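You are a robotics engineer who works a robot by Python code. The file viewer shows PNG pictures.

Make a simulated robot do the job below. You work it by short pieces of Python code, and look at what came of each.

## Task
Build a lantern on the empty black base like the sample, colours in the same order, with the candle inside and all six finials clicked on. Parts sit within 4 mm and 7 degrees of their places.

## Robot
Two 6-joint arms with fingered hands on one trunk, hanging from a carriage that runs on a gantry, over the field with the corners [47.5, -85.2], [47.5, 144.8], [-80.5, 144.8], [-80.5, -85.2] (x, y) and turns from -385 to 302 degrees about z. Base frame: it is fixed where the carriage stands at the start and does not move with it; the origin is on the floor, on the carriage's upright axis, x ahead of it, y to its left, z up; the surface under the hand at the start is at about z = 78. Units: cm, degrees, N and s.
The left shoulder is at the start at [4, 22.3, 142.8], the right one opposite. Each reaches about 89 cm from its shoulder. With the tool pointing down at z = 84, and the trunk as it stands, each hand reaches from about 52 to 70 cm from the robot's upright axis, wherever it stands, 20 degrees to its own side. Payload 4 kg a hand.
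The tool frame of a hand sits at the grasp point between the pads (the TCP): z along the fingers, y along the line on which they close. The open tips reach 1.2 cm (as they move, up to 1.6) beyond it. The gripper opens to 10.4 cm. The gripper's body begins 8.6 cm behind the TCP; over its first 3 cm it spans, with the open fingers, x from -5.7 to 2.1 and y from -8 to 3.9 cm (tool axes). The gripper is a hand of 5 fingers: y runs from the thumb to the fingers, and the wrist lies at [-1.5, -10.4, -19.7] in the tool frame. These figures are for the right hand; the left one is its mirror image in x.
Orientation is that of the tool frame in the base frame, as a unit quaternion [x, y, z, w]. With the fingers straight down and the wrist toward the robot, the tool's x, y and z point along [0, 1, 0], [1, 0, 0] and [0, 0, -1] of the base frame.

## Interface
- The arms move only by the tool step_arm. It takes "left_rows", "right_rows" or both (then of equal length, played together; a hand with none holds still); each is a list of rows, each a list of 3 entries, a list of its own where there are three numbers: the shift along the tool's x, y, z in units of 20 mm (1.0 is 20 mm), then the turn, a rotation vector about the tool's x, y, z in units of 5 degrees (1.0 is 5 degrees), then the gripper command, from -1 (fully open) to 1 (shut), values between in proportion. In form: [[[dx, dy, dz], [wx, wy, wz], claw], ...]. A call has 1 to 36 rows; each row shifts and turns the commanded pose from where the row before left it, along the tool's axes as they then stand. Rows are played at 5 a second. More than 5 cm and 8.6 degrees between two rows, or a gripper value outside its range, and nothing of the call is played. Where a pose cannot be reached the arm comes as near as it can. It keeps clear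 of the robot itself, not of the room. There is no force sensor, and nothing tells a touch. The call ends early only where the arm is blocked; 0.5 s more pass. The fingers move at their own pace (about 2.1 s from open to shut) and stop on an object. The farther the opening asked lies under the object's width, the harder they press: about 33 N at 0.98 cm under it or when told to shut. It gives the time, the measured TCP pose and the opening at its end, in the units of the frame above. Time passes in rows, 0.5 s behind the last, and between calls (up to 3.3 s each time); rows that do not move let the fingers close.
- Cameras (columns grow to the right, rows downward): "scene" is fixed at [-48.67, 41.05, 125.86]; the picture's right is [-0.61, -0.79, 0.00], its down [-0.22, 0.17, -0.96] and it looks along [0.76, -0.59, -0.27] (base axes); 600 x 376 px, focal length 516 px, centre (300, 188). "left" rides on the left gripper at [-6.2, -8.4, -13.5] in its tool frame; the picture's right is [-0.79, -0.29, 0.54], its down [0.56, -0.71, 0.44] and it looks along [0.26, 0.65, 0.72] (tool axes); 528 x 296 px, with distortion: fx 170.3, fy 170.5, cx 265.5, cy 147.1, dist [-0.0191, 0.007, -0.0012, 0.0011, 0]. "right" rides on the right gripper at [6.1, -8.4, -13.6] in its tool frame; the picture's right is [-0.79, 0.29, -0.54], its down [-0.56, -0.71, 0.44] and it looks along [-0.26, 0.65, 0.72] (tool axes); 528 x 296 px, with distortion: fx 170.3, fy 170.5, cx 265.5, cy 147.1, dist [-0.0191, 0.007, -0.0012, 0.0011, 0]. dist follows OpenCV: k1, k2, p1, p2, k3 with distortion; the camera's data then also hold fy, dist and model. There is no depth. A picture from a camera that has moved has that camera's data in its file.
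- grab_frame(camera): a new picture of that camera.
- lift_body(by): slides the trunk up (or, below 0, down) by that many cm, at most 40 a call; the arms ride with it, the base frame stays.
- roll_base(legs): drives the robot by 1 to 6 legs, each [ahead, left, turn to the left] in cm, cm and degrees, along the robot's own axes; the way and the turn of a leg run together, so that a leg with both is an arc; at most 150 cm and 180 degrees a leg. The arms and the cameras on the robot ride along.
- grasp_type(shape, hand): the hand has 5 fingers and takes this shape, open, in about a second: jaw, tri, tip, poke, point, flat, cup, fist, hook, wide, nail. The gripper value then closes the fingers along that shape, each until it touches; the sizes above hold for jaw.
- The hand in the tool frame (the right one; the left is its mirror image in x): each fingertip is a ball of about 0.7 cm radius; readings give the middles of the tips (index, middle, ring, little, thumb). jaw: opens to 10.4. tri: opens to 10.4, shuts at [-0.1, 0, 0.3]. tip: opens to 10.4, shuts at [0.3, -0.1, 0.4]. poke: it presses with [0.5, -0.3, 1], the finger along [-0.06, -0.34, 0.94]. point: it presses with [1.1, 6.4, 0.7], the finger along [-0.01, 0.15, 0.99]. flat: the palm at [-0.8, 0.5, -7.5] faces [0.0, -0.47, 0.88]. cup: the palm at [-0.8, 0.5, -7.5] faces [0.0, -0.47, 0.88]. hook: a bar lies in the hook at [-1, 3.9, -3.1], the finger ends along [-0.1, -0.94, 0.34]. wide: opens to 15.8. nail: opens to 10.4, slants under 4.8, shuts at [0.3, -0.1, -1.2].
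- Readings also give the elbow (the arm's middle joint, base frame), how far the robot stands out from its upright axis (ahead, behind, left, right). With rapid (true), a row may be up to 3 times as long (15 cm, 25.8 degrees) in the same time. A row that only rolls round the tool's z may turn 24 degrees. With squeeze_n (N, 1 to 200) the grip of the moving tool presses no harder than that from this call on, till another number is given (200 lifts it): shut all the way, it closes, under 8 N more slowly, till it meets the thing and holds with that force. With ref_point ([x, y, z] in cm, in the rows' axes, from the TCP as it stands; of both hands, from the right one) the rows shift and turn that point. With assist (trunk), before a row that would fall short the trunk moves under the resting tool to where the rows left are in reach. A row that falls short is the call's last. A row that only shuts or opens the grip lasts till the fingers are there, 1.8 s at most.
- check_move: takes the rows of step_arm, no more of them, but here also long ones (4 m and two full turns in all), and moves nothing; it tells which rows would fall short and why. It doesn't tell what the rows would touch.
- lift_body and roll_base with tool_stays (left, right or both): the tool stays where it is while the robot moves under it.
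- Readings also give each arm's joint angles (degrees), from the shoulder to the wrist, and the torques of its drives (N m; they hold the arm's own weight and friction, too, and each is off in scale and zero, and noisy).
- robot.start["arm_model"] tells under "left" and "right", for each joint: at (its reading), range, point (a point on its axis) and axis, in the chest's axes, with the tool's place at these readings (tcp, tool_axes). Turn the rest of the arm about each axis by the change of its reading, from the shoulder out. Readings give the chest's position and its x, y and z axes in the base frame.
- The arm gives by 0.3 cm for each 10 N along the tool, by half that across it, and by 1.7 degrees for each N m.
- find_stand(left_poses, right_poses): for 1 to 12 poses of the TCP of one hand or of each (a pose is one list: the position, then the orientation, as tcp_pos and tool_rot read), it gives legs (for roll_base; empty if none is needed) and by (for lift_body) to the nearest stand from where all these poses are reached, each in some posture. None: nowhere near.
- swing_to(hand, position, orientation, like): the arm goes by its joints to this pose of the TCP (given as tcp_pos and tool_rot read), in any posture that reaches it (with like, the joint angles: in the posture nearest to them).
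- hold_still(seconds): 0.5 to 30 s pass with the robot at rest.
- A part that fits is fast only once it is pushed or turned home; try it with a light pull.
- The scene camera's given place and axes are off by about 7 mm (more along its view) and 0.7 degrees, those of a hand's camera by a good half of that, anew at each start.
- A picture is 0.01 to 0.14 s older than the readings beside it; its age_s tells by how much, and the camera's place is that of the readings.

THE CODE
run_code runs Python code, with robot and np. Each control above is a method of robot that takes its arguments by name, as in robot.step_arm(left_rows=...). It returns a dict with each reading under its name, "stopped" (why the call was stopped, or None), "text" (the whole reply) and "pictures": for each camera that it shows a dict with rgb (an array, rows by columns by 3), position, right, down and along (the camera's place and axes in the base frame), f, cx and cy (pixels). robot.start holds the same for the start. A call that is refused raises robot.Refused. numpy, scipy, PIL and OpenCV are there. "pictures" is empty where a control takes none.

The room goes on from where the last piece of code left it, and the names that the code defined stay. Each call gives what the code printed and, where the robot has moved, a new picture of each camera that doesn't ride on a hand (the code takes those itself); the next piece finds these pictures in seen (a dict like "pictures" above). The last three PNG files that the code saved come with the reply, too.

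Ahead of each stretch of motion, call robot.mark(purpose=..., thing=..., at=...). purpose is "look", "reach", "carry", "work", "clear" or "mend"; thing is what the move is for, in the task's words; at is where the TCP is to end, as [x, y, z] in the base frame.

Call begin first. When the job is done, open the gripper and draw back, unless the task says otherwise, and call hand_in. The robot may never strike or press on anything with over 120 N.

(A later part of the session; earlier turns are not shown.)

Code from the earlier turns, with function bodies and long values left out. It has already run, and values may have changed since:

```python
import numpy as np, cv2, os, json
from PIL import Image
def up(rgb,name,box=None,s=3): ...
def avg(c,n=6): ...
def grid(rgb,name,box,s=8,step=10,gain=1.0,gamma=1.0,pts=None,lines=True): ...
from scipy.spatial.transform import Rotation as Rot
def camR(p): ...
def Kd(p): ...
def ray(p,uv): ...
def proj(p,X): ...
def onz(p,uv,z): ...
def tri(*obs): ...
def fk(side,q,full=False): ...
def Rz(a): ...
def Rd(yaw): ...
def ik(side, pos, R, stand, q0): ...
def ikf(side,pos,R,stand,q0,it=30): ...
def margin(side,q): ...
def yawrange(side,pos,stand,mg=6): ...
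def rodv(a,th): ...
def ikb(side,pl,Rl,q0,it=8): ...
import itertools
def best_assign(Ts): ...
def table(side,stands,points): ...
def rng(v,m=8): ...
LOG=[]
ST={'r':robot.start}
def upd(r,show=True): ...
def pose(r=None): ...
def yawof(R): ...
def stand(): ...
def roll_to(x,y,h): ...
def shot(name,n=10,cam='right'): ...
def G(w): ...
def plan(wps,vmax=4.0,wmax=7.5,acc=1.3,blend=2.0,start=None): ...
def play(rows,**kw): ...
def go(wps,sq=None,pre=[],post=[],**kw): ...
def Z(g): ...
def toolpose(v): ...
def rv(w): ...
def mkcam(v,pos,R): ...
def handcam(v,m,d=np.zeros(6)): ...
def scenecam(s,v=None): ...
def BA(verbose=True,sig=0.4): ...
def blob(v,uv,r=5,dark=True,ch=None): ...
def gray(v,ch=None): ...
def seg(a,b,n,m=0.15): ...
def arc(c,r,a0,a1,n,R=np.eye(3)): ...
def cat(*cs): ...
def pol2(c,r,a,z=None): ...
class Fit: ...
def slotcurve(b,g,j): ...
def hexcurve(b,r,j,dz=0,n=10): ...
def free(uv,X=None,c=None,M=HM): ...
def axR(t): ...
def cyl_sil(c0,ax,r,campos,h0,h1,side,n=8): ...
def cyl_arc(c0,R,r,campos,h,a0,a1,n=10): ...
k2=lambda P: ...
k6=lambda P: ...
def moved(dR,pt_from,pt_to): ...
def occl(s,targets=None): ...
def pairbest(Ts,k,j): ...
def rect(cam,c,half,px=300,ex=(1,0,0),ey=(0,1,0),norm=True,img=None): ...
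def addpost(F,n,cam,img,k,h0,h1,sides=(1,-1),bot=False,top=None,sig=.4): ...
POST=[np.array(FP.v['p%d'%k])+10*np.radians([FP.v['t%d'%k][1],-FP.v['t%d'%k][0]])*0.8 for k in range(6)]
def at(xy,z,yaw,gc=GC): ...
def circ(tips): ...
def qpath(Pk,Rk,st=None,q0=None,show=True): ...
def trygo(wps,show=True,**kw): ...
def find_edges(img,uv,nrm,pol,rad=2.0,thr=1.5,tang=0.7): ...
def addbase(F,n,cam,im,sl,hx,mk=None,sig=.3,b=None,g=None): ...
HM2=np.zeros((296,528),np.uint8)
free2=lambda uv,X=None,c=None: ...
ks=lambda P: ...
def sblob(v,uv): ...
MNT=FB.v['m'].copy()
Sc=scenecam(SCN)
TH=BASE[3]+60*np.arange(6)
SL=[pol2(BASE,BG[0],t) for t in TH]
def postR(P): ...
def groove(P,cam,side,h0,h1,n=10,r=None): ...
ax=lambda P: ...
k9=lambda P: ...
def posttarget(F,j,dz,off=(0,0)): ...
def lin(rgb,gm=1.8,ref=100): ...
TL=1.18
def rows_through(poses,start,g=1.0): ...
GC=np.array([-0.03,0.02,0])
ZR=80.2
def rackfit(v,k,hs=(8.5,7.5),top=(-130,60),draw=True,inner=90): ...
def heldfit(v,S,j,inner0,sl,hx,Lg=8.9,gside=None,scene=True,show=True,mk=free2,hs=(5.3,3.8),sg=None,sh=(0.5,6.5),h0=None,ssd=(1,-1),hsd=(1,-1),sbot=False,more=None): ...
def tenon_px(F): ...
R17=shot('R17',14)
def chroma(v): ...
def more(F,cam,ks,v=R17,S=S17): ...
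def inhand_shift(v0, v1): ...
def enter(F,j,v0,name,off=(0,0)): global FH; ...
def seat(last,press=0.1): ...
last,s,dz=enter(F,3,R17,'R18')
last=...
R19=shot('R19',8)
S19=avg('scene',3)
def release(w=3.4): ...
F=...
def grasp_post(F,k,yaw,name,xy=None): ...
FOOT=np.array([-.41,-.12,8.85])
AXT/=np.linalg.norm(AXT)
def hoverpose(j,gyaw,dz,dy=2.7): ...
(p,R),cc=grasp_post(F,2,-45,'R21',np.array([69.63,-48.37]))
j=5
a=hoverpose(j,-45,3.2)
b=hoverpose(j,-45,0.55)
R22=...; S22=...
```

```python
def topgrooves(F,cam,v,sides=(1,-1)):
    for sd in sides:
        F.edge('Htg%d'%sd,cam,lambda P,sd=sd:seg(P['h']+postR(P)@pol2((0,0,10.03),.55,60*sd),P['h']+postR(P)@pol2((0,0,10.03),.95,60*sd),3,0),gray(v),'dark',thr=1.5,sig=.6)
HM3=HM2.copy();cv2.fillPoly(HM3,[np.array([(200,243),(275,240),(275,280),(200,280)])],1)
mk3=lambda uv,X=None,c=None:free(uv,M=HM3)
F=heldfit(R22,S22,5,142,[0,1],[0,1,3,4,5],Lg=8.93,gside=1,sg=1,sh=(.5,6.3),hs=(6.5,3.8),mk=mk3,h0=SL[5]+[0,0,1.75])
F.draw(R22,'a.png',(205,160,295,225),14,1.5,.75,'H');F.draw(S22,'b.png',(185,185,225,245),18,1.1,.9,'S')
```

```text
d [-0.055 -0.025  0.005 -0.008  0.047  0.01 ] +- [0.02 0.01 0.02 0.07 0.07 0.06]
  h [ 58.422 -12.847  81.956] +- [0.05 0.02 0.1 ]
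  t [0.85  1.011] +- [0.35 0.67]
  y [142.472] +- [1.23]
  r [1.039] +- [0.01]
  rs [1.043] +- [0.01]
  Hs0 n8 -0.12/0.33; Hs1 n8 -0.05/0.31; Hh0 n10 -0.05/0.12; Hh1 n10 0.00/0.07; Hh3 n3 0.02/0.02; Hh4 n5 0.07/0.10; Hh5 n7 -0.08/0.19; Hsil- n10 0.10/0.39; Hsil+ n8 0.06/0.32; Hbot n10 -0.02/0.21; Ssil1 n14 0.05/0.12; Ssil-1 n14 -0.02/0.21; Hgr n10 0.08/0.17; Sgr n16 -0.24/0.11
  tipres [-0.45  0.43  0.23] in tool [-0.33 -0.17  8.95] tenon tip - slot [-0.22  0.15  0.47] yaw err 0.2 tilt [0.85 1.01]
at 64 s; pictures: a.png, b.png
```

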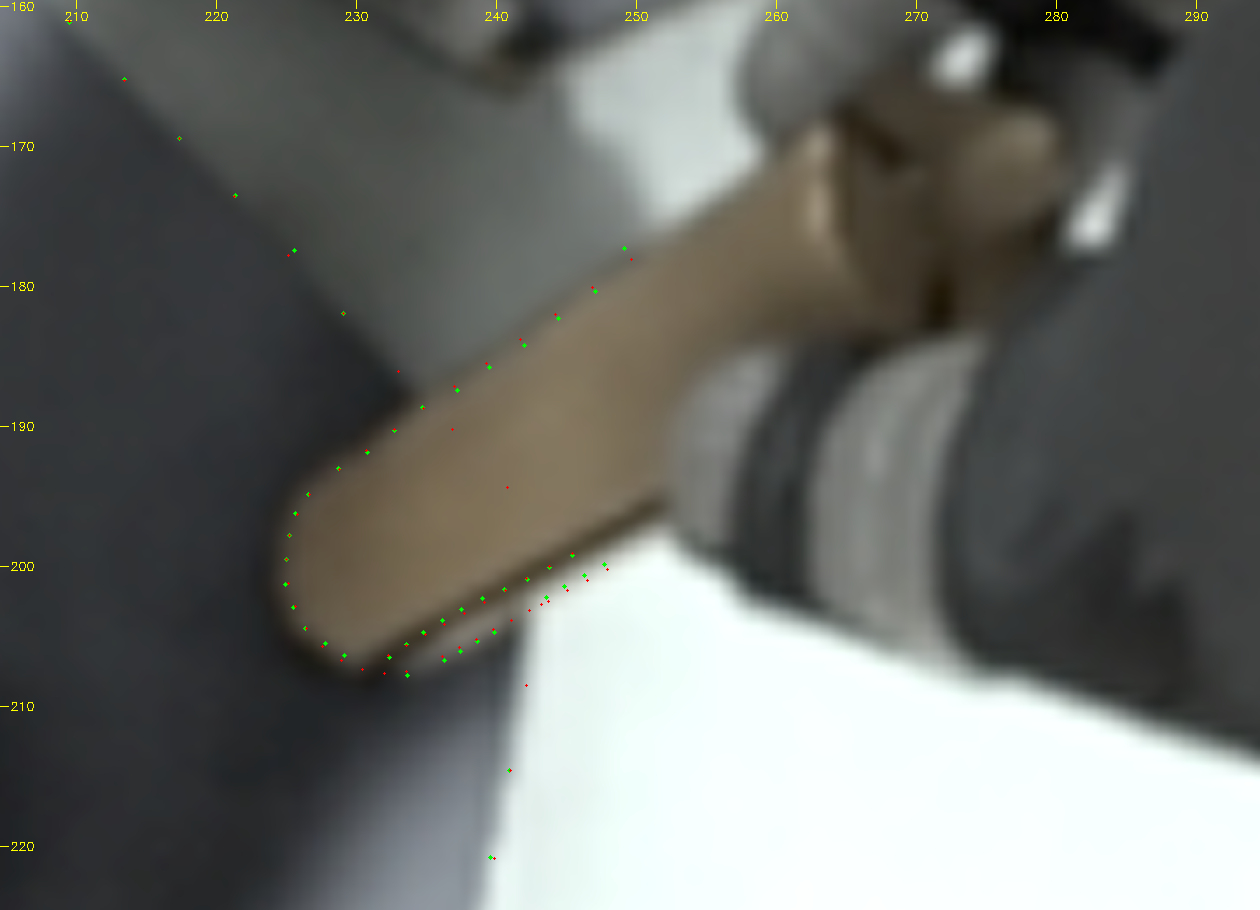

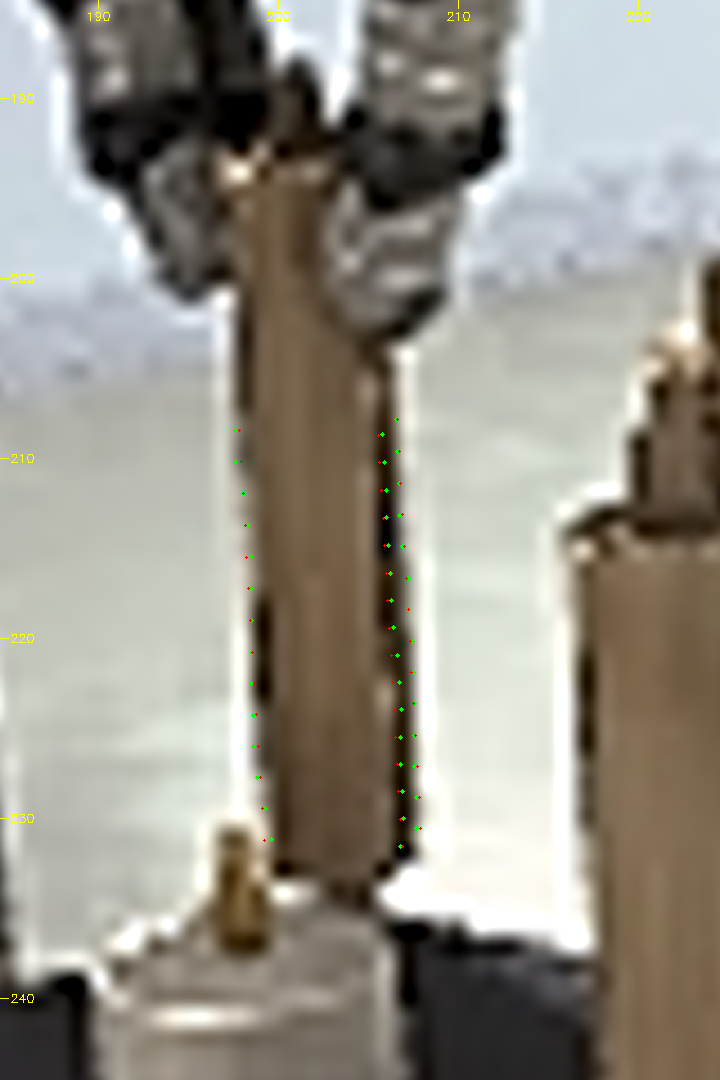

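```python
def more(F,cam,ks,S=S22):
    F.edge('Sbot',ks,lambda P:cat(cyl_arc(P['h'],axR(P['t']),1.045,Sc['position'],0,-55,-20,4),cyl_arc(P['h'],axR(P['t']),1.045,Sc['position'],0,40,55,2)),lin(S['rgb'],1.5),thr=4,sig=.5)
F=heldfit(R22,S22,5,142,[0,1],[0,1,3,4,5],Lg=8.87,gside=1,sg=1,sh=(.5,6.3),hs=(6.0,3.8),mk=mk3,h0=F.v['h'],more=more)
print(gray(S22)[229:238,197:210].round(0).astype(int));print(proj(Sc,cyl_arc(F.v['h'],axR(F.v['t']),1.06,Sc['position'],0,-90,90,7)[0]).round(2).tolist())
```

```text
d [-0.052 -0.02   0.008 -0.027  0.054  0.021] +- [0.02 0.01 0.02 0.07 0.07 0.06]
  h [ 58.369 -12.816  82.108] +- [0.04 0.02 0.05]
  t [1.289 1.527] +- [0.33 0.63]
  y [141.967] +- [1.19]
  r [1.033] +- [0.01]
  rs [1.043] +- [0.01]
  Hs0 n8 -0.13/0.33; Hs1 n8 -0.05/0.31; Hh0 n10 -0.07/0.12; Hh1 n10 -0.00/0.06; Hh3 n3 0.03/0.02; Hh4 n5 0.07/0.11; Hh5 n7 -0.10/0.19; Hsil- n10 0.15/0.15; Hsil+ n9 0.04/0.35; Hbot n11 0.02/0.33; Ssil1 n14 0.06/0.11; Ssil-1 n14 -0.05/0.21; Hgr n10 0.08/0.16; Sgr n16 -0.26/0.08; Sbot n6 0.12/0.08
  tipres [-0.85  0.53 -0.64] in tool [-0.29 -0.21  8.81] tenon tip - slot [-0.28  0.19  0.62] yaw err -0.3 tilt [1.29 1.53]
[[208 232 135  38  51  58  55  61  62  84  10 170 228]
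 [207 223 177  37  47  59  58  63  66  72   7 172 231]
 [ 83  81 192  38  51  59  53  58  63  72  18 214 241]
 [ 93  85 133  45  51  59  50  56  65  61   1 171 232]
 [ 45  75 167  17  35  50  56  61  58  13 236 243 225]
 [ 45  80  66 232 185 112  30  34  38 255 253 235 228]
 [ 51  78  48 112 115  81  69  48  37 128 229 255 255]
 [ 51  63  59  91  84 104 111 115 105  32   0   2  87]
 [ 44  21  26 116 108 102  97  93 105  94   8  22  16]]
[[199.19, 232.59], [199.81, 233.25], [201.46, 233.65], [203.69, 233.68], [205.9, 233.34], [207.48, 232.71], [208.02, 231.97]]
at 64 s; pictures: none, as the robot has not moved
```

```python
F.v['t']=np.array([1.0,1.2]);F.v['h']=np.array([58.39,-12.83,82.08]);F.v['y']=np.array([142.3])
b=posttarget(F,5,0.28)
go([(*b,1.0)],vmax=0.5,wmax=1.5,acc=0.3,start=(F.c['tp'],F.c['tR']))
R23=shot('R23',14);print(R23['tips'],circ(R23['tips'])); S23=avg('scene',4)
F=heldfit(R23,S23,5,142,[0,1],[0,1,3,4,5],Lg=8.83,gside=1,sg=1,sh=(.8,6.3),hs=(6.0,3.8),mk=mk3,h0=SL[5]+[0,0,1.45])
print('pose err',F.c['tp']-b[0],np.degrees(Rot.from_matrix(F.c['tR']@b[1].T).as_rotvec()))
F.draw(R23,'a.png',(205,160,295,225),14,1.5,.75,'H');F.draw(S23,'b.png',(185,185,225,245),18,1.1,.9,'S')
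```

```text
t 64.6 pos [ 58.73 -12.92  90.69] yaw 10.30 ztilt [1.16 1.57] w 1.38 q [-11.  23.   0. 102.   6. -54.  31.] stand [-0.11, 1.38, 30.7] 142.79  
   rows 3 err [ 0.16 -0.06  0.08] [ 0.13  0.06 -0.07]
[[ 0.67  1.42  0.46]
 [-1.05  1.27  0.32]
 [-2.73 -0.47 -6.59]
 [-4.36 -0.68 -7.1 ]
 [ 0.04 -1.51  0.37]] (array([-0.08,  0.05]), np.float64(1.5622391841958723))
  d [-0.055 -0.063 -0.072 -0.108  0.037  0.085] +- [0.02 0.01 0.02 0.07 0.07 0.06]
  h [ 58.711 -13.059  81.658] +- [0.05 0.03 0.1 ]
  t [ 0.282 -0.112] +- [0.37 0.68]
  y [144.216] +- [1.25]
  r [1.02] +- [0.01]
  rs [1.04] +- [0.01]
  Hs0 n8 -0.02/0.19; Hs1 n8 -0.00/0.15; Hh0 n10 -0.09/0.12; Hh1 n10 -0.04/0.06; Hh3 n3 -0.00/0.06; Hh4 n4 0.09/0.16; Hh5 n7 -0.12/0.18; Hsil- n9 0.16/0.16; Hsil+ n9 -0.01/0.44; Hbot n11 0.04/0.25; Ssil1 n14 0.09/0.13; Ssil-1 n14 -0.04/0.19; Hgr n10 0.03/0.14; Sgr n16 -0.12/0.09
  tipres [-0.61  0.26  0.55] in tool [-0.28 -0.17  8.88] tenon tip - slot [ 0.1  -0.07  0.17] yaw err 1.9 tilt [ 0.28 -0.11]
pose err [ 0.08 -0.11 -0.06] [-0.02  0.08 -0.02]
at 65 s; pictures: scene, a.png, b.png
```

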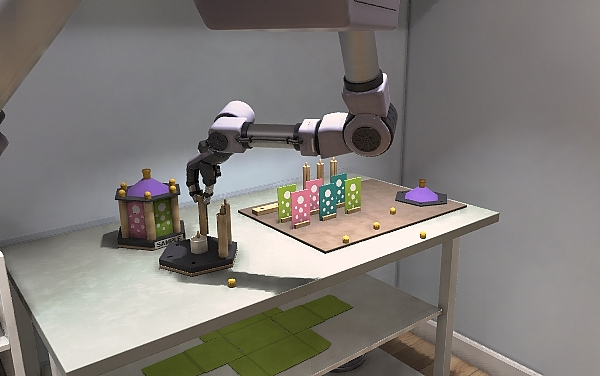

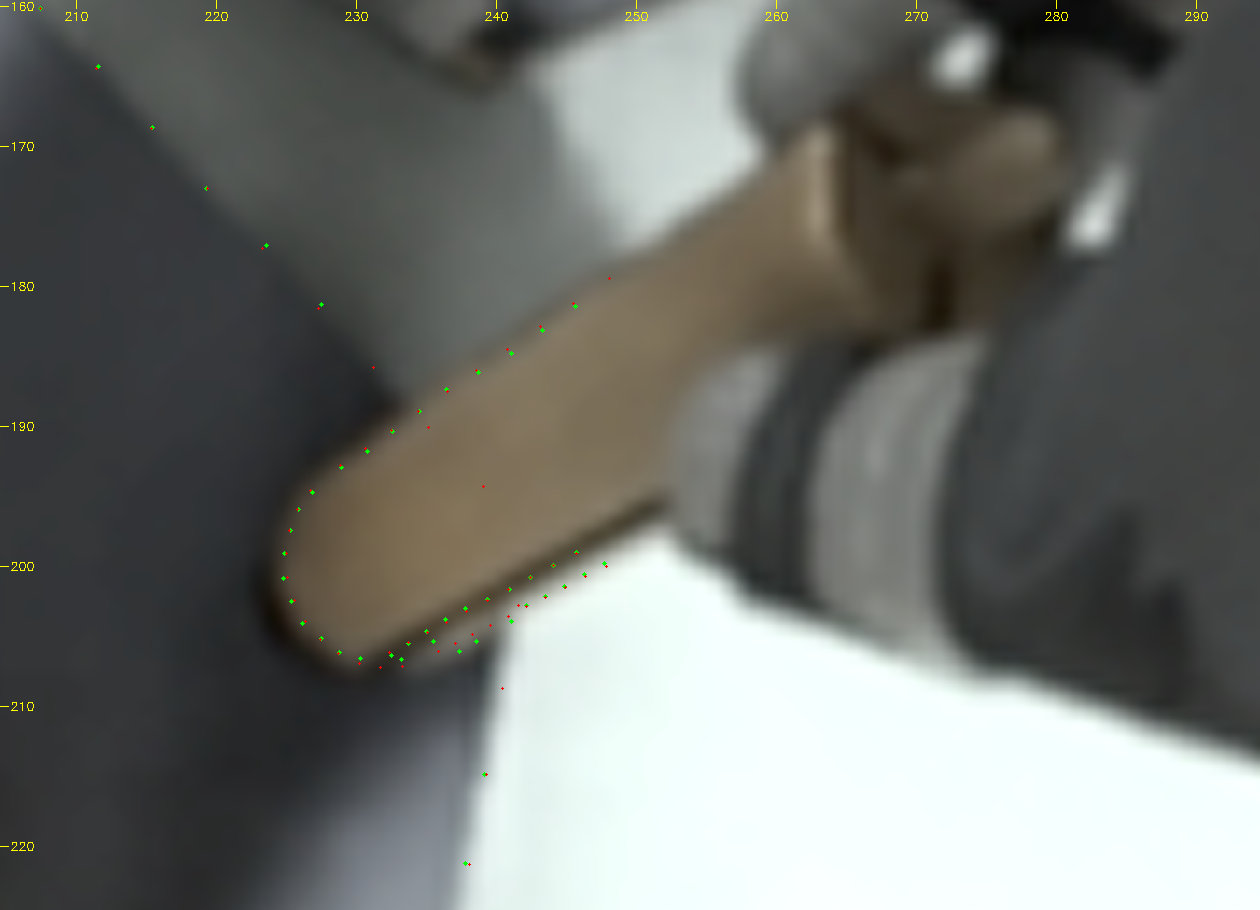

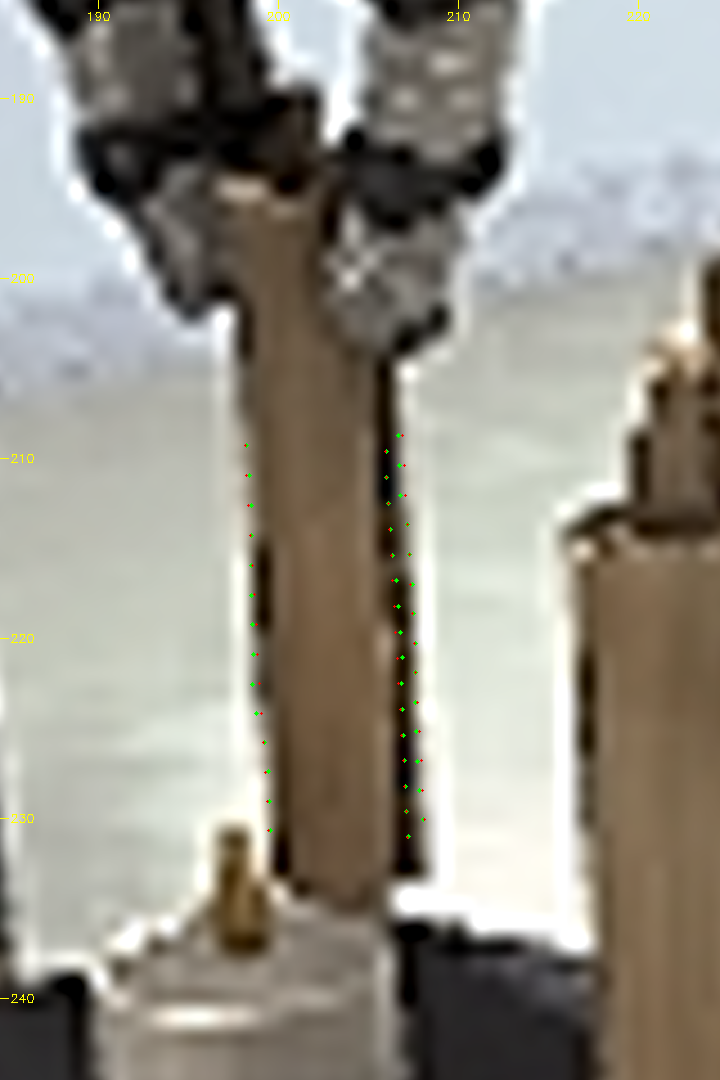

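```python
F.v['h']=F.v['h']+[-.02,.01,.06];F.v['y']=np.array([143.3])
last,s,dz=enter(F,5,R23,'R24')
if abs(s)<0.35 and dz<0.2: last=seat(last)
R25=shot('R25',8);S25=avg('scene',3)
grid(R25['rgb'],'a.png',(205,160,295,225),14,gain=1.5,gamma=.75);grid(S25['rgb'],'b.png',(185,185,235,255),16,gain=1.1,gamma=.9,pts=proj(Sc,np.array([SL[5]+[0,0,11.45],SL[4]+[0,0,11.45]])))
```

```text
t 65.9 pos [ 58.76 -12.79  89.9 ] yaw 9.33 ztilt [1.24 0.75] w 1.15 q [-11.  22.   0. 100.   3. -54.  31.] stand [-0.11, 1.38, 30.7] 142.79  
  tips [[0.67, 1.42, 0.46], [-1.05, 1.27, 0.32], [0.04, -1.51, 0.37]] foot shift px 0.53 pose err [0.1  0.08 0.02] torques [5.26, 9.21, 0.77, 8.48, -1.02, 1.23, 0.06] [5.1, 9.6, 0.64, 8.48, -1.0, 1.2, 0.05]
at 66 s; pictures: scene, a.png, b.png
```

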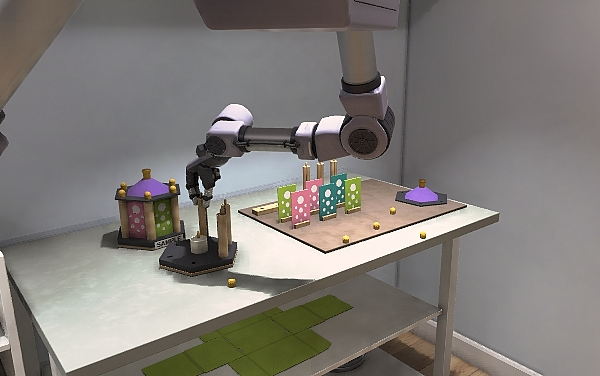

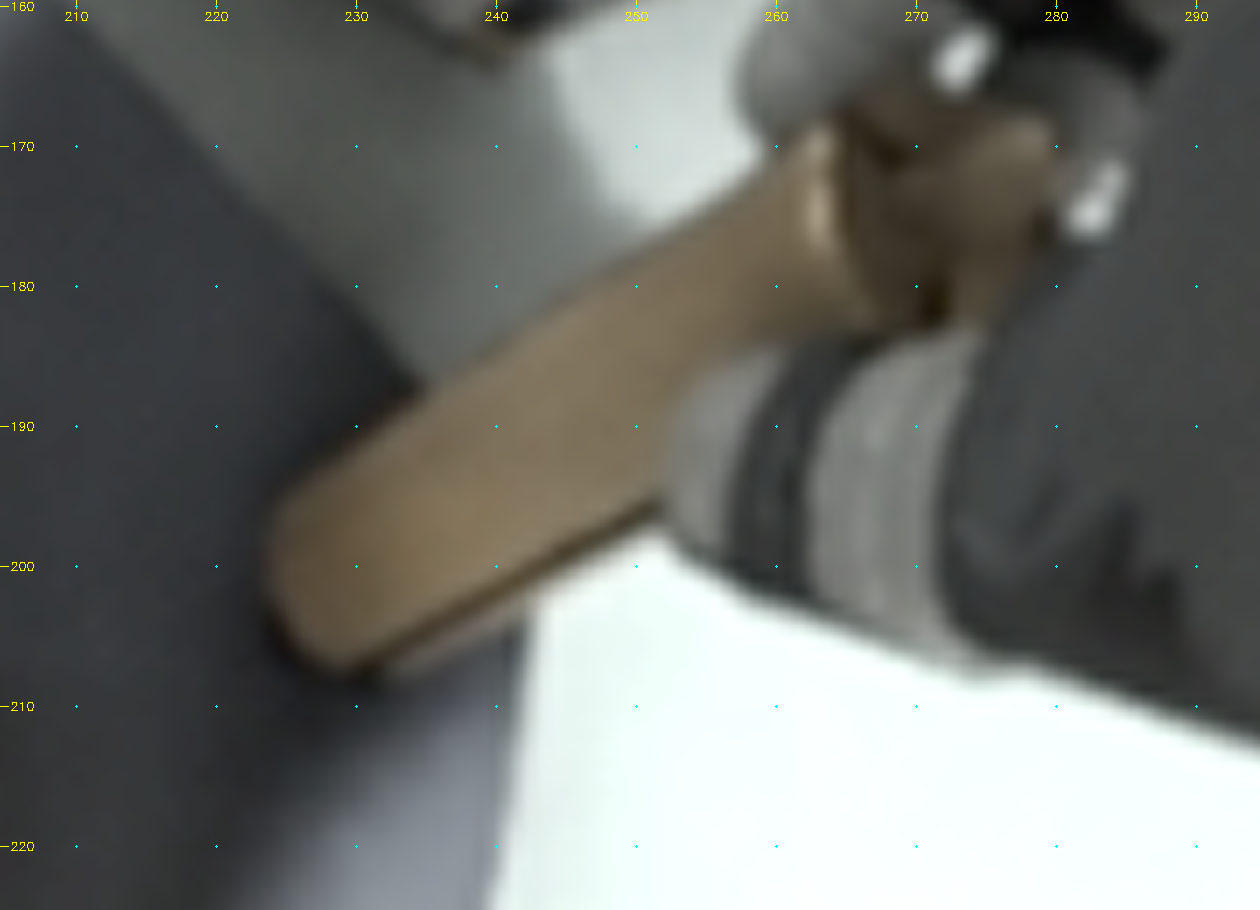

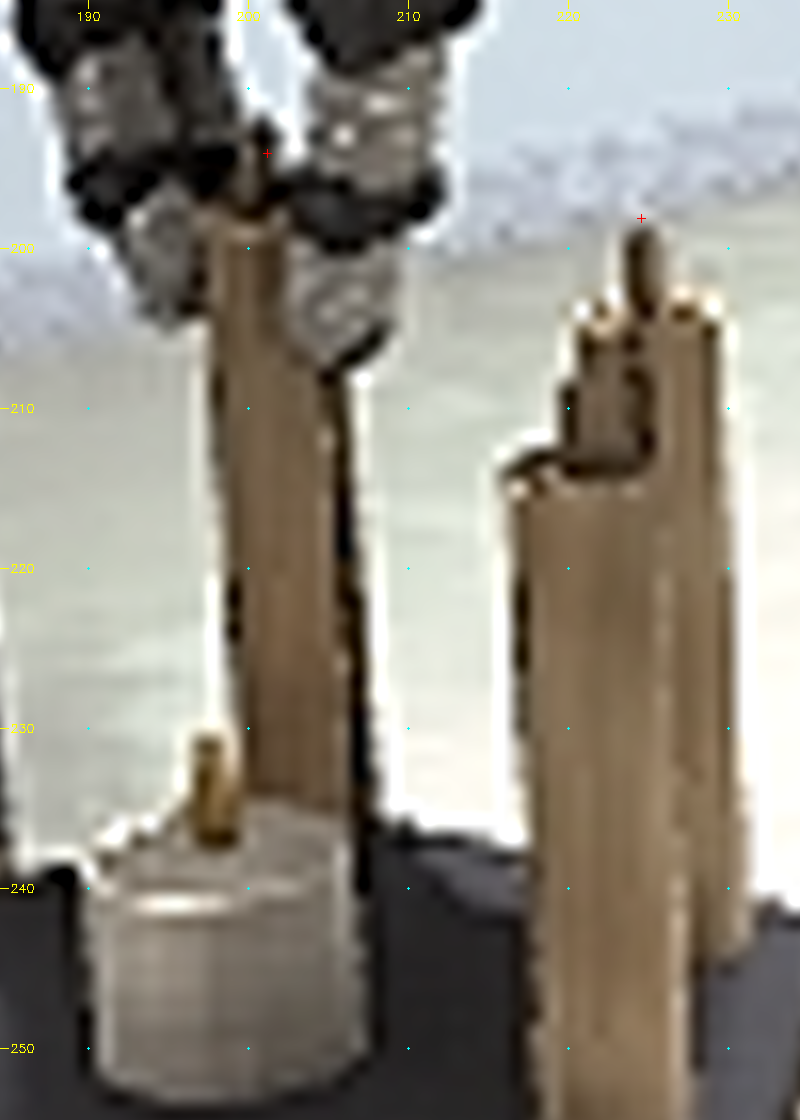

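```python
last=seat((last[0]+[-.05,-.03,0],last[1]),0.08)
S25=avg('scene',3)
grid(S25['rgb'],'b.png',(185,185,235,255),12,gain=1.1,gamma=.9,pts=proj(Sc,np.array([SL[5]+[0,0,11.35],SL[4]+[0,0,11.35]])))
# stands for the three far posts
points=[(*p_,89) for p_ in POST]+[(*p_,94.5) for p_ in POST]+[(*p_[:2],89.1) for p_ in SL]+[(*p_[:2],94.5) for p_ in SL]
stands=[(x,y,h,142.8) for h in (24,27,30,33,36,39,42) for x in (-3,0,3,6,9) for y in range(-21,1,3)]
T=table('right',stands,points); out=[]
for i,s_ in enumerate(stands):
    if occl(s_)<7: continue
    M={(k,j):pairbest(T[i],k,j) for k in (3,4,5) for j in (0,1,2)}
    for pm in itertools.permutations((0,1,2)):
        out.append((sorted(M[k,j][0] for k,j in zip((3,4,5),pm)),s_,round(occl(s_)),pm,[M[k,j] for k,j in zip((3,4,5),pm)]))
out.sort(reverse=True)
for o in out[:6]: print(o)
out.sort(key=lambda o:o[0][1:],reverse=True)
for o in out[:6]: print(o)
```

```text
t 67.0 pos [ 58.74 -12.91  89.22] yaw 9.33 ztilt [1.31 0.84] w 1.17 q [-10.  21.   0.  99.   3. -53.  31.] stand [-0.11, 1.38, 30.7] 142.8  
  torques [4.37, 8.13, 0.55, 7.73, -0.72, 0.66, 0.05] tips [[0.67, 1.42, 0.46], [-1.05, 1.27, 0.32], [0.04, -1.51, 0.37]]
([9, 21, 24], (9, -6, 27, 142.8), 17, (2, 0, 1), [(9, -120.0, 112), (24, -60.0, 52), (21, -82.5, 90)])
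([9, 21, 23], (9, -6, 27, 142.8), 17, (2, 1, 0), [(9, -120.0, 112), (21, -82.5, 90), (23, -60.0, 52)])
([9, 17, 22], (9, -9, 27, 142.8), 15, (2, 0, 1), [(9, -127.5, 105), (22, -45.0, 67), (17, -75.0, 97)])
([9, 17, 21], (9, -9, 27, 142.8), 15, (2, 1, 0), [(9, -127.5, 105), (17, -75.0, 97), (21, -52.5, 60)])
([9, 13, 22], (6, -15, 27, 142.8), 10, (2, 0, 1), [(9, -120.0, 112), (22, -15.0, 97), (13, -60.0, 112)])
([9, 13, 22], (6, -18, 30, 142.8), 7, (0, 2, 1), [(22, -15.0, 97), (9, -120.0, 112), (13, -52.5, 120)])
([-16, 28, 29], (3, -9, 33, 142.8), 11, (1, 0, 2), [(28, -82.5, 90), (29, -67.5, 45), (-16, -90.0, 142)])
([-29, 26, 27], (6, -6, 30, 142.8), 15, (1, 0, 2), [(26, -90.0, 82), (27, -67.5, 45), (-29, -97.5, 135)])
([-50, 26, 27], (9, 0, 27, 142.8), 21, (1, 0, 2), [(26, -90.0, 82), (27, -75.0, 37), (-50, -45.0, -173)])
([-50, 26, 27], (6, -3, 30, 142.8), 17, (1, 0, 2), [(27, -82.5, 90), (26, -67.5, 45), (-50, -45.0, -173)])
([-46, 26, 26], (6, -9, 33, 142.8), 12, (0, 1, 2), [(26, -67.5, 45), (26, -82.5, 90), (-46, 22.5, -105)])
([-29, 25, 29], (6, -6, 30, 142.8), 15, (0, 1, 2), [(29, -60.0, 52), (25, -82.5, 90), (-29, -97.5, 135)])
at 67 s; pictures: scene, b.png
```

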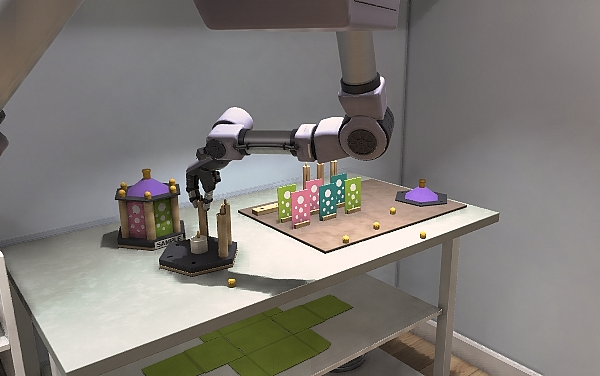

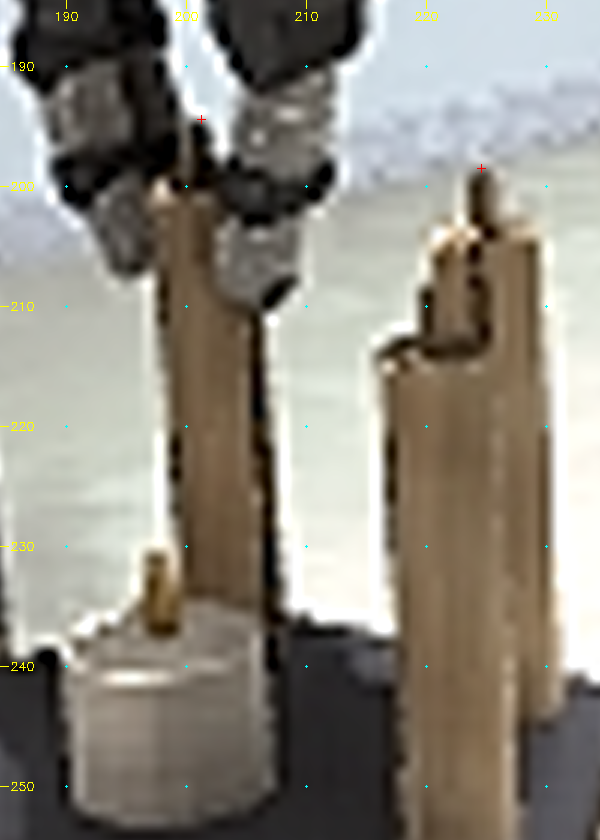

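```python
robot.mark(purpose='clear',thing='post',at=[58.7,-12.9,95.5])
release(); p,R=last
go([(p+[0,0,4],R,G(3.4),2.0),(p+[0,-1.5,6.5],Rd(0),G(3.6))],blend=2,start=(p,R))
robot.mark(purpose='reach',thing='post',at=[69.5,-64.8,89.2])
roll_to(9,-6,27)
a=at(POST[5],94.5,-60,GC);b=at(POST[5],93.2,-60,GC)
if trygo([((68,-50,95),Rd(-45),G(3.6)),(*a,G(3.6)),(*b,G(3.6),1.5)],blend=2,show='all'):
    R26=shot('R26',12); up(R26['rgb'],'b.png',None,3); F=rackfit(R26,5)
```

```text
t 68.5 pos [ 58.62 -12.8   89.09] yaw 9.33 ztilt [1.31 0.84] w 3.41 q [-10.  21.   0.  99.   3. -53.  31.] stand [-0.11, 1.38, 30.7] 142.79  
t 70.2 pos [ 58.73 -14.39  95.54] yaw 0.08 ztilt [ 0.49 -0.16] w 3.47 q [-11.  26.   0. 109.   1. -68.  42.] stand [-0.11, 1.38, 30.7] 142.79  
   rows 7 err [ 0.18  0.   -0.02] [-0.16 -0.49  0.08]
t 71.6 pos [ 66.69 -25.73  95.48] yaw -3.97 ztilt [ 0.32 -0.17] w 3.47 q [-11.  26.   0. 109.   1. -68.  42.] stand [9.08, -5.35, 26.6] 142.81  
[[ 67 -26  95  -4 -11  26 109   1 -68  42  35]
 [ 67 -26  95  -5 -11  27 109   1 -68  44  35]
 [ 67 -28  95  -8 -13  30 109   2 -67  49  35]
 [ 67 -31  95 -14 -15  35 108   3 -67  57  36]
 [ 67 -35  95 -20 -18  41 106   5 -66  67  38]
 [ 67 -39  95 -27 -21  47 104   7 -65  76  38]
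 [ 68 -43  95 -34 -24  52 101  10 -64  84  33]
 [ 68 -47  95 -40 -26  56  97  13 -63  91  29]
 [ 68 -51  95 -46 -28  60  93  17 -61  96  25]
 [ 69 -55  95 -50 -28  62  87  20 -58  97  23]
 [ 69 -59  95 -54 -27  63  81  23 -55  96  22]
 [ 69 -62  95 -57 -24  62  75  25 -54  93  23]
 [ 69 -64  94 -59 -20  61  70  26 -53  90  24]
 [ 69 -65  94 -60 -17  59  66  25 -53  88  26]
 [ 69 -65  93 -60 -16  58  65  24 -52  87  27]] min margin 22 at row 10, max joint step 10
t 75.4 pos [ 69.39 -64.71  93.22] yaw -59.87 ztilt [ 0.03 -0.11] w 3.47 q [-17.  58.   0.  67.  24. -53.  88.] stand [9.11, -5.39, 26.6] 142.81  
   rows 14 err [-0.09  0.03  0.02] [-0.11 -0.03  0.13]
  p [ 69.503 -64.842] +- [0.01 0.03]
  z [90.271] +- [0.04]
  t [-0.006  0.004] +- [0.12 0.1 ]
  r [1.043] +- [0.01]
  s- n9 -0.12/0.46; s+ n10 0.01/0.11; top n11 -0.07/0.40; far n4 0.10/0.11
  vs map [ 0.04 -0.07]
at 75 s; pictures: scene, b.png, a.png
```

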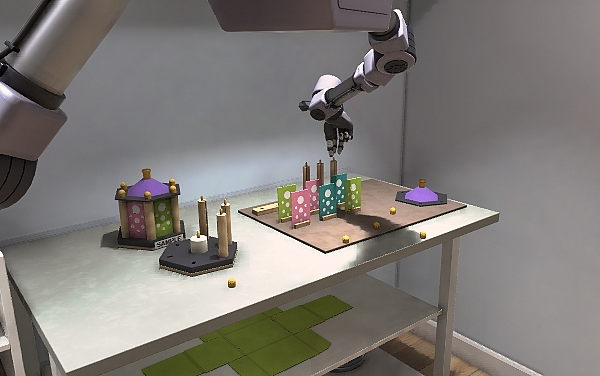

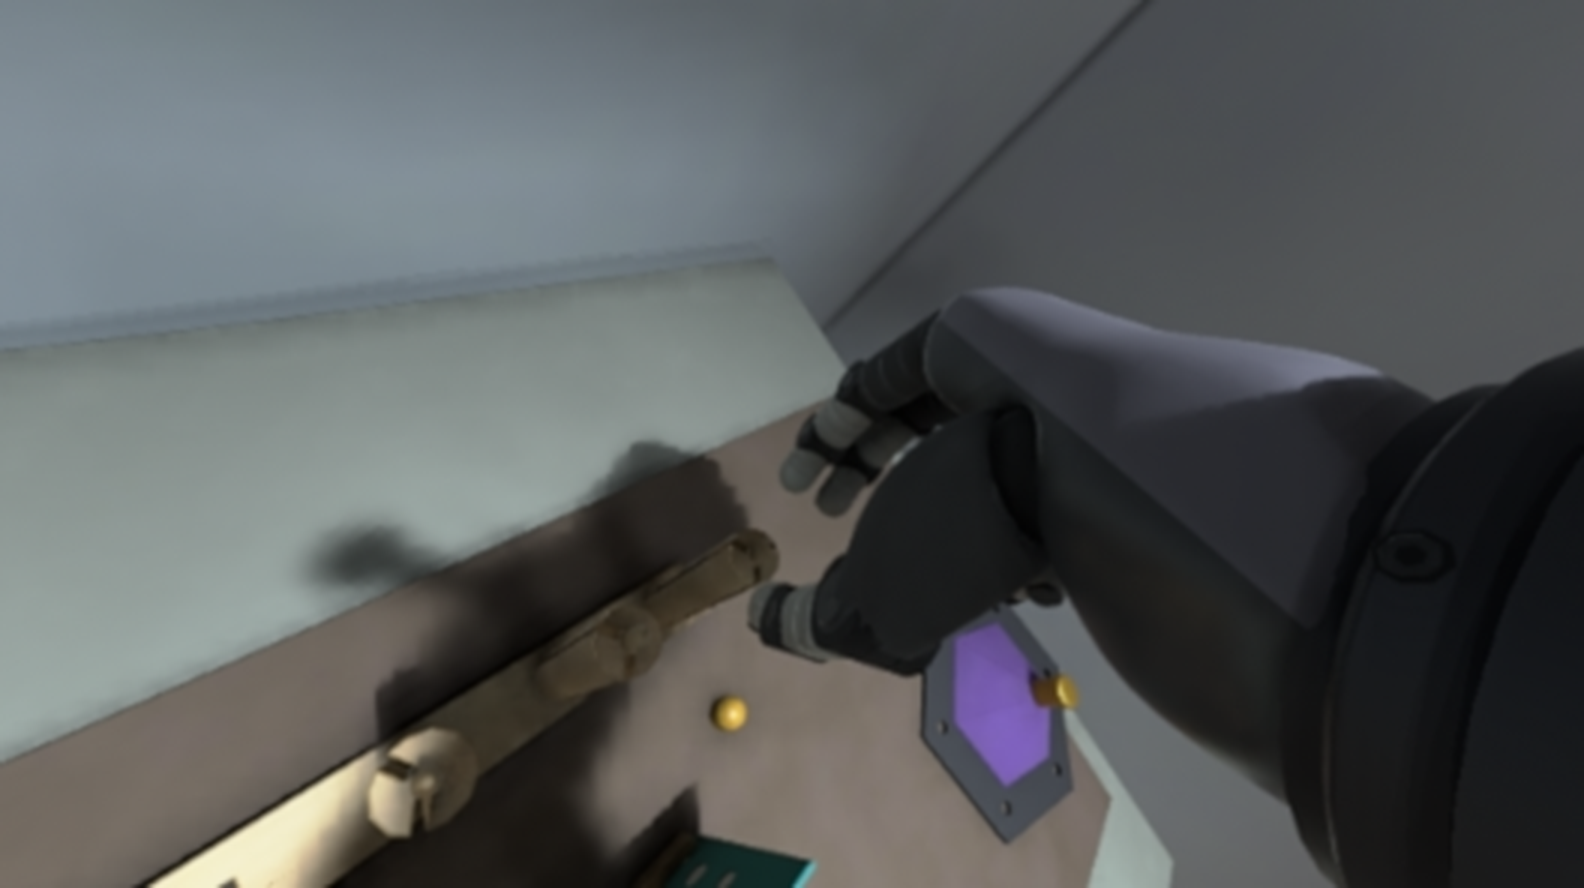

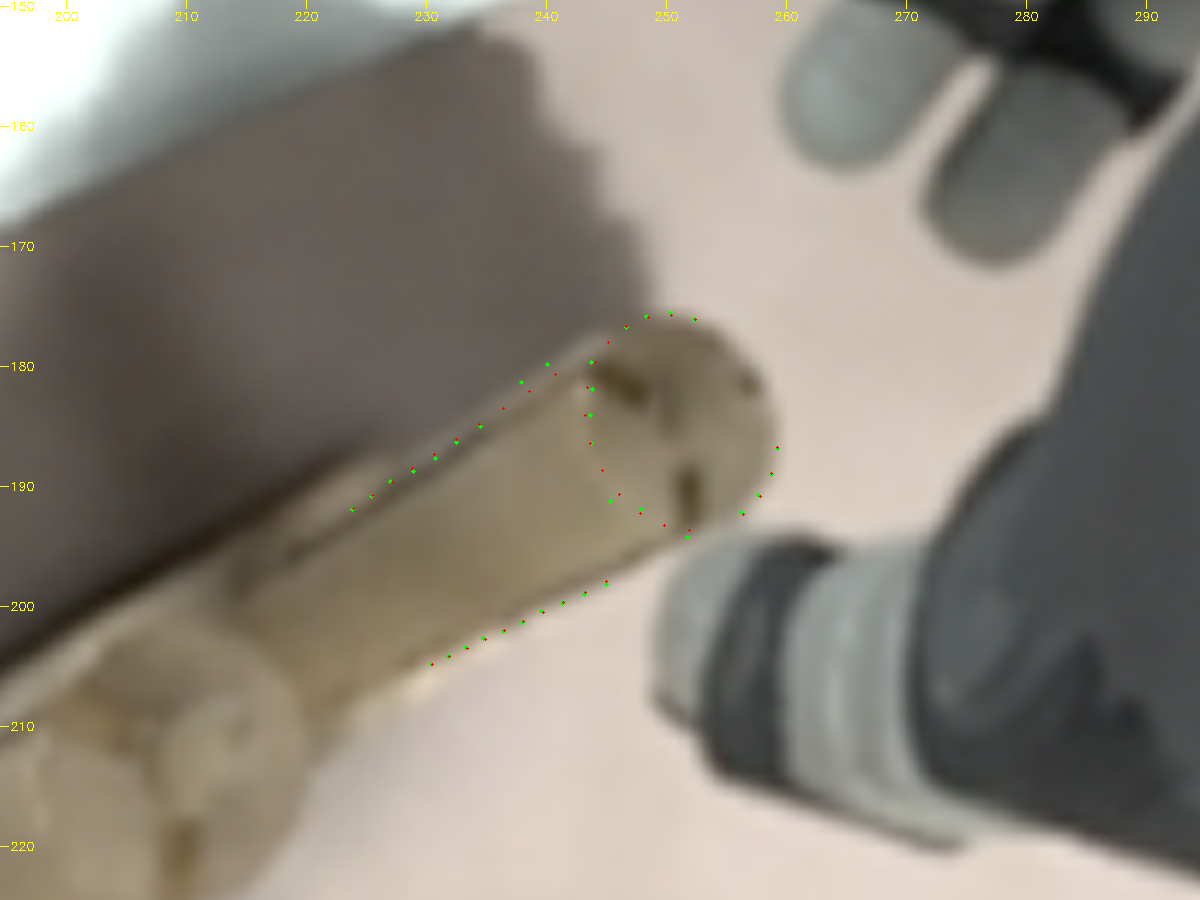

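```python
FOOT=np.array([-.34,-.15,8.84]);AXT=np.array([-.29,-.13,8.55]);AXT/=np.linalg.norm(AXT)
(p,R),cc=grasp_post(F,5,-60,'R27')
j=0;a=hoverpose(j,-60,4.5,2.3);b=hoverpose(j,-60,0.55,2.3);print(yawof(b[1]))
wps=[(p+[0,0,3.3],R,1.0,1.0),((73.8,-62.5,94),Rd(-58),1.0,2),((74,-50,94),Rd(-40),1.0,3),((66,-28,95),Rd(10),1.0,3.5),((63.2,-17,95.5),Rd(35),1.0,3),((62.7,-9.5,95.5),Rd(50),1.0,2.5),(*a,1.0,2),(*b,1.0,1.3)]
rows,Pk,Rk=plan(wps,blend=1.6,start=(p,R));print(len(rows));qpath(Pk,Rk,show='all')
c26=handcam(R26,MNT);o=rect(c26,(*POST[3],90.3),1.6,700);Image.fromarray(o).save('a.png')
```

```text
t 77.8 pos [ 69.39 -64.59  89.23] yaw -59.87 ztilt [ 0.03 -0.11] w 1.35 q [ -8.  51.   0.  55.  18. -48.  82.] stand [9.11, -5.38, 26.6] 142.81  
   rows 5 err [-0.13  0.22  0.08] [-0.11 -0.03  0.13]
  tips [[0.71, 1.46, 0.42], [-0.99, 1.33, 0.43], [-0.1, -1.63, 0.37]] (array([-0.03,  0.  ]), np.float64(1.635110480474352)) [ 69.51 -64.64  89.18] [-0.09  0.16  8.98]
54.88077596231322
33
[[ 70 -65  89 -60  -7  51  54  18 -48  81  34]
 [ 70 -65  90 -60  -8  52  56  19 -49  82  33]
 [ 70 -65  91 -60 -10  53  59  20 -50  83  32]
 [ 70 -65  92 -60 -12  55  61  22 -51  84  30]
 [ 70 -65  92 -60 -13  56  63  23 -52  84  29]
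 [ 71 -64  93 -59  -9  55  62  22 -53  82  30]
 [ 73 -63  94 -58  -4  54  60  21 -55  78  31]
 [ 74 -61  94 -56  -3  53  61  20 -56  77  32]
 [ 74 -59  94 -52  -6  53  67  19 -57  77  32]
 [ 74 -56  94 -48  -8  52  72  17 -57  77  33]
 [ 74 -53  94 -44  -9  51  76  16 -58  76  34]
 [ 74 -50  94 -39  -9  49  80  14 -59  73  36]
 [ 73 -47  94 -33 -13  49  86  14 -58  72  36]
 [ 72 -44  94 -27 -15  49  91  13 -57  69  36]
 [ 71 -41  94 -20 -17  48  95  13 -56  65  37]
 [ 70 -38  95 -14 -18  47  99  13 -55  61  38]
 [ 69 -36  95  -7 -19  45 103  13 -55  55  40]
 [ 68 -33  95  -1 -19  42 106  13 -55  48  38]
 [ 67 -30  95   5 -18  40 108  14 -56  41  36]
 [ 66 -27  95  11 -17  37 111  15 -57  33  33]
 [ 65 -25  95  17 -16  33 112  17 -59  25  32]
 [ 65 -23  95  22 -14  30 113  19 -60  18  31]
 [ 64 -20  95  28 -12  27 114  20 -63  10  30]
 [ 63 -18  95  33 -10  23 115  21 -65   3  29]
 [ 63 -15  95  38  -8  20 114  22 -68  -3  30]
 [ 63 -13  95  43  -6  16 113  23 -70 -10  31]
 [ 63 -11  95  47  -3  13 112  23 -73 -16  32]
 [ 62  -9  95  51  -2  10 112  23 -75 -20  32]
 [ 61  -8  95  53  -2   7 112  23 -76 -22  30]
 [ 60  -6  95  54  -3   5 112  23 -76 -24  28]
 [ 60  -6  94  55  -3   4 111  23 -75 -26  27]
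 [ 60  -6  93  55  -3   4 109  23 -73 -26  27]
 [ 60  -6  91  55  -3   4 107  23 -71 -27  27]
 [ 60  -6  91  55  -3   4 106  23 -70 -28  27]] min margin 27 at row 33, max joint step 8
at 78 s; pictures: scene, a.png
```

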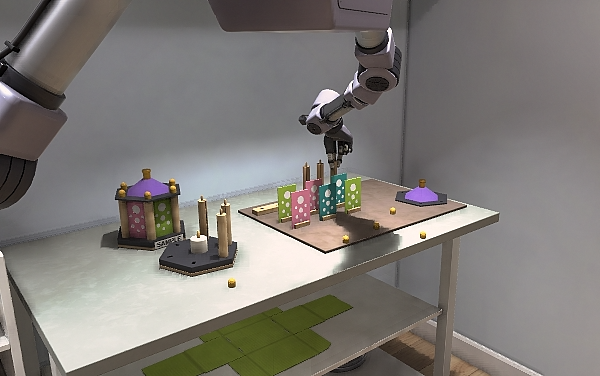

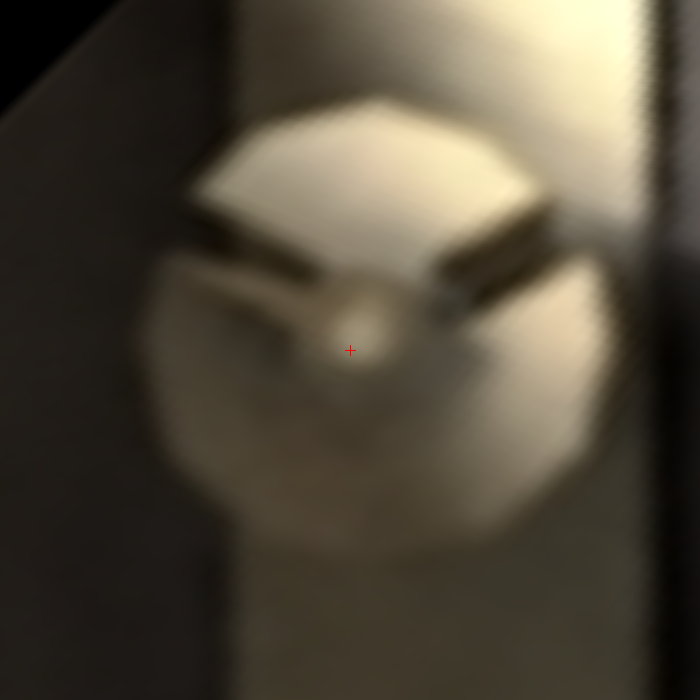

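```python
robot.mark(purpose='carry',thing='post',at=[float(b[0][0]),float(b[0][1]),89.2])
if trygo(wps,blend=1.6,start=(p,R)):
    R28=shot('R28',14);print(R28['tips'],circ(R28['tips'])); S28=avg('scene',4)
    grid(R28['rgb'],'a.png',(100,100,340,296),6,gain=1.6,gamma=0.75); grid(S28['rgb'],'b.png',(150,170,240,270),12,gain=1.1,gamma=0.8)
```

```text
min margin 27 at row 33, max joint step 8
t 84.8 pos [59.75 -6.04 90.83] yaw 54.72 ztilt [-1.26  2.08] w 1.32 q [ -3.   4.   0. 106.  23. -70. -28.] stand [9.11, -5.39, 26.6] 142.81  
   rows 33 err [ 0.22 -0.02 -0.05] [ 0.25  0.18 -0.16]
[[ 0.71  1.46  0.42]
 [-0.99  1.33  0.43]
 [-2.7  -0.53 -6.64]
 [-4.32 -0.67 -7.13]
 [-0.1  -1.63  0.37]] (array([-0.03,  0.  ]), np.float64(1.635110480474352))
at 85 s; pictures: scene, a.png, b.png
```

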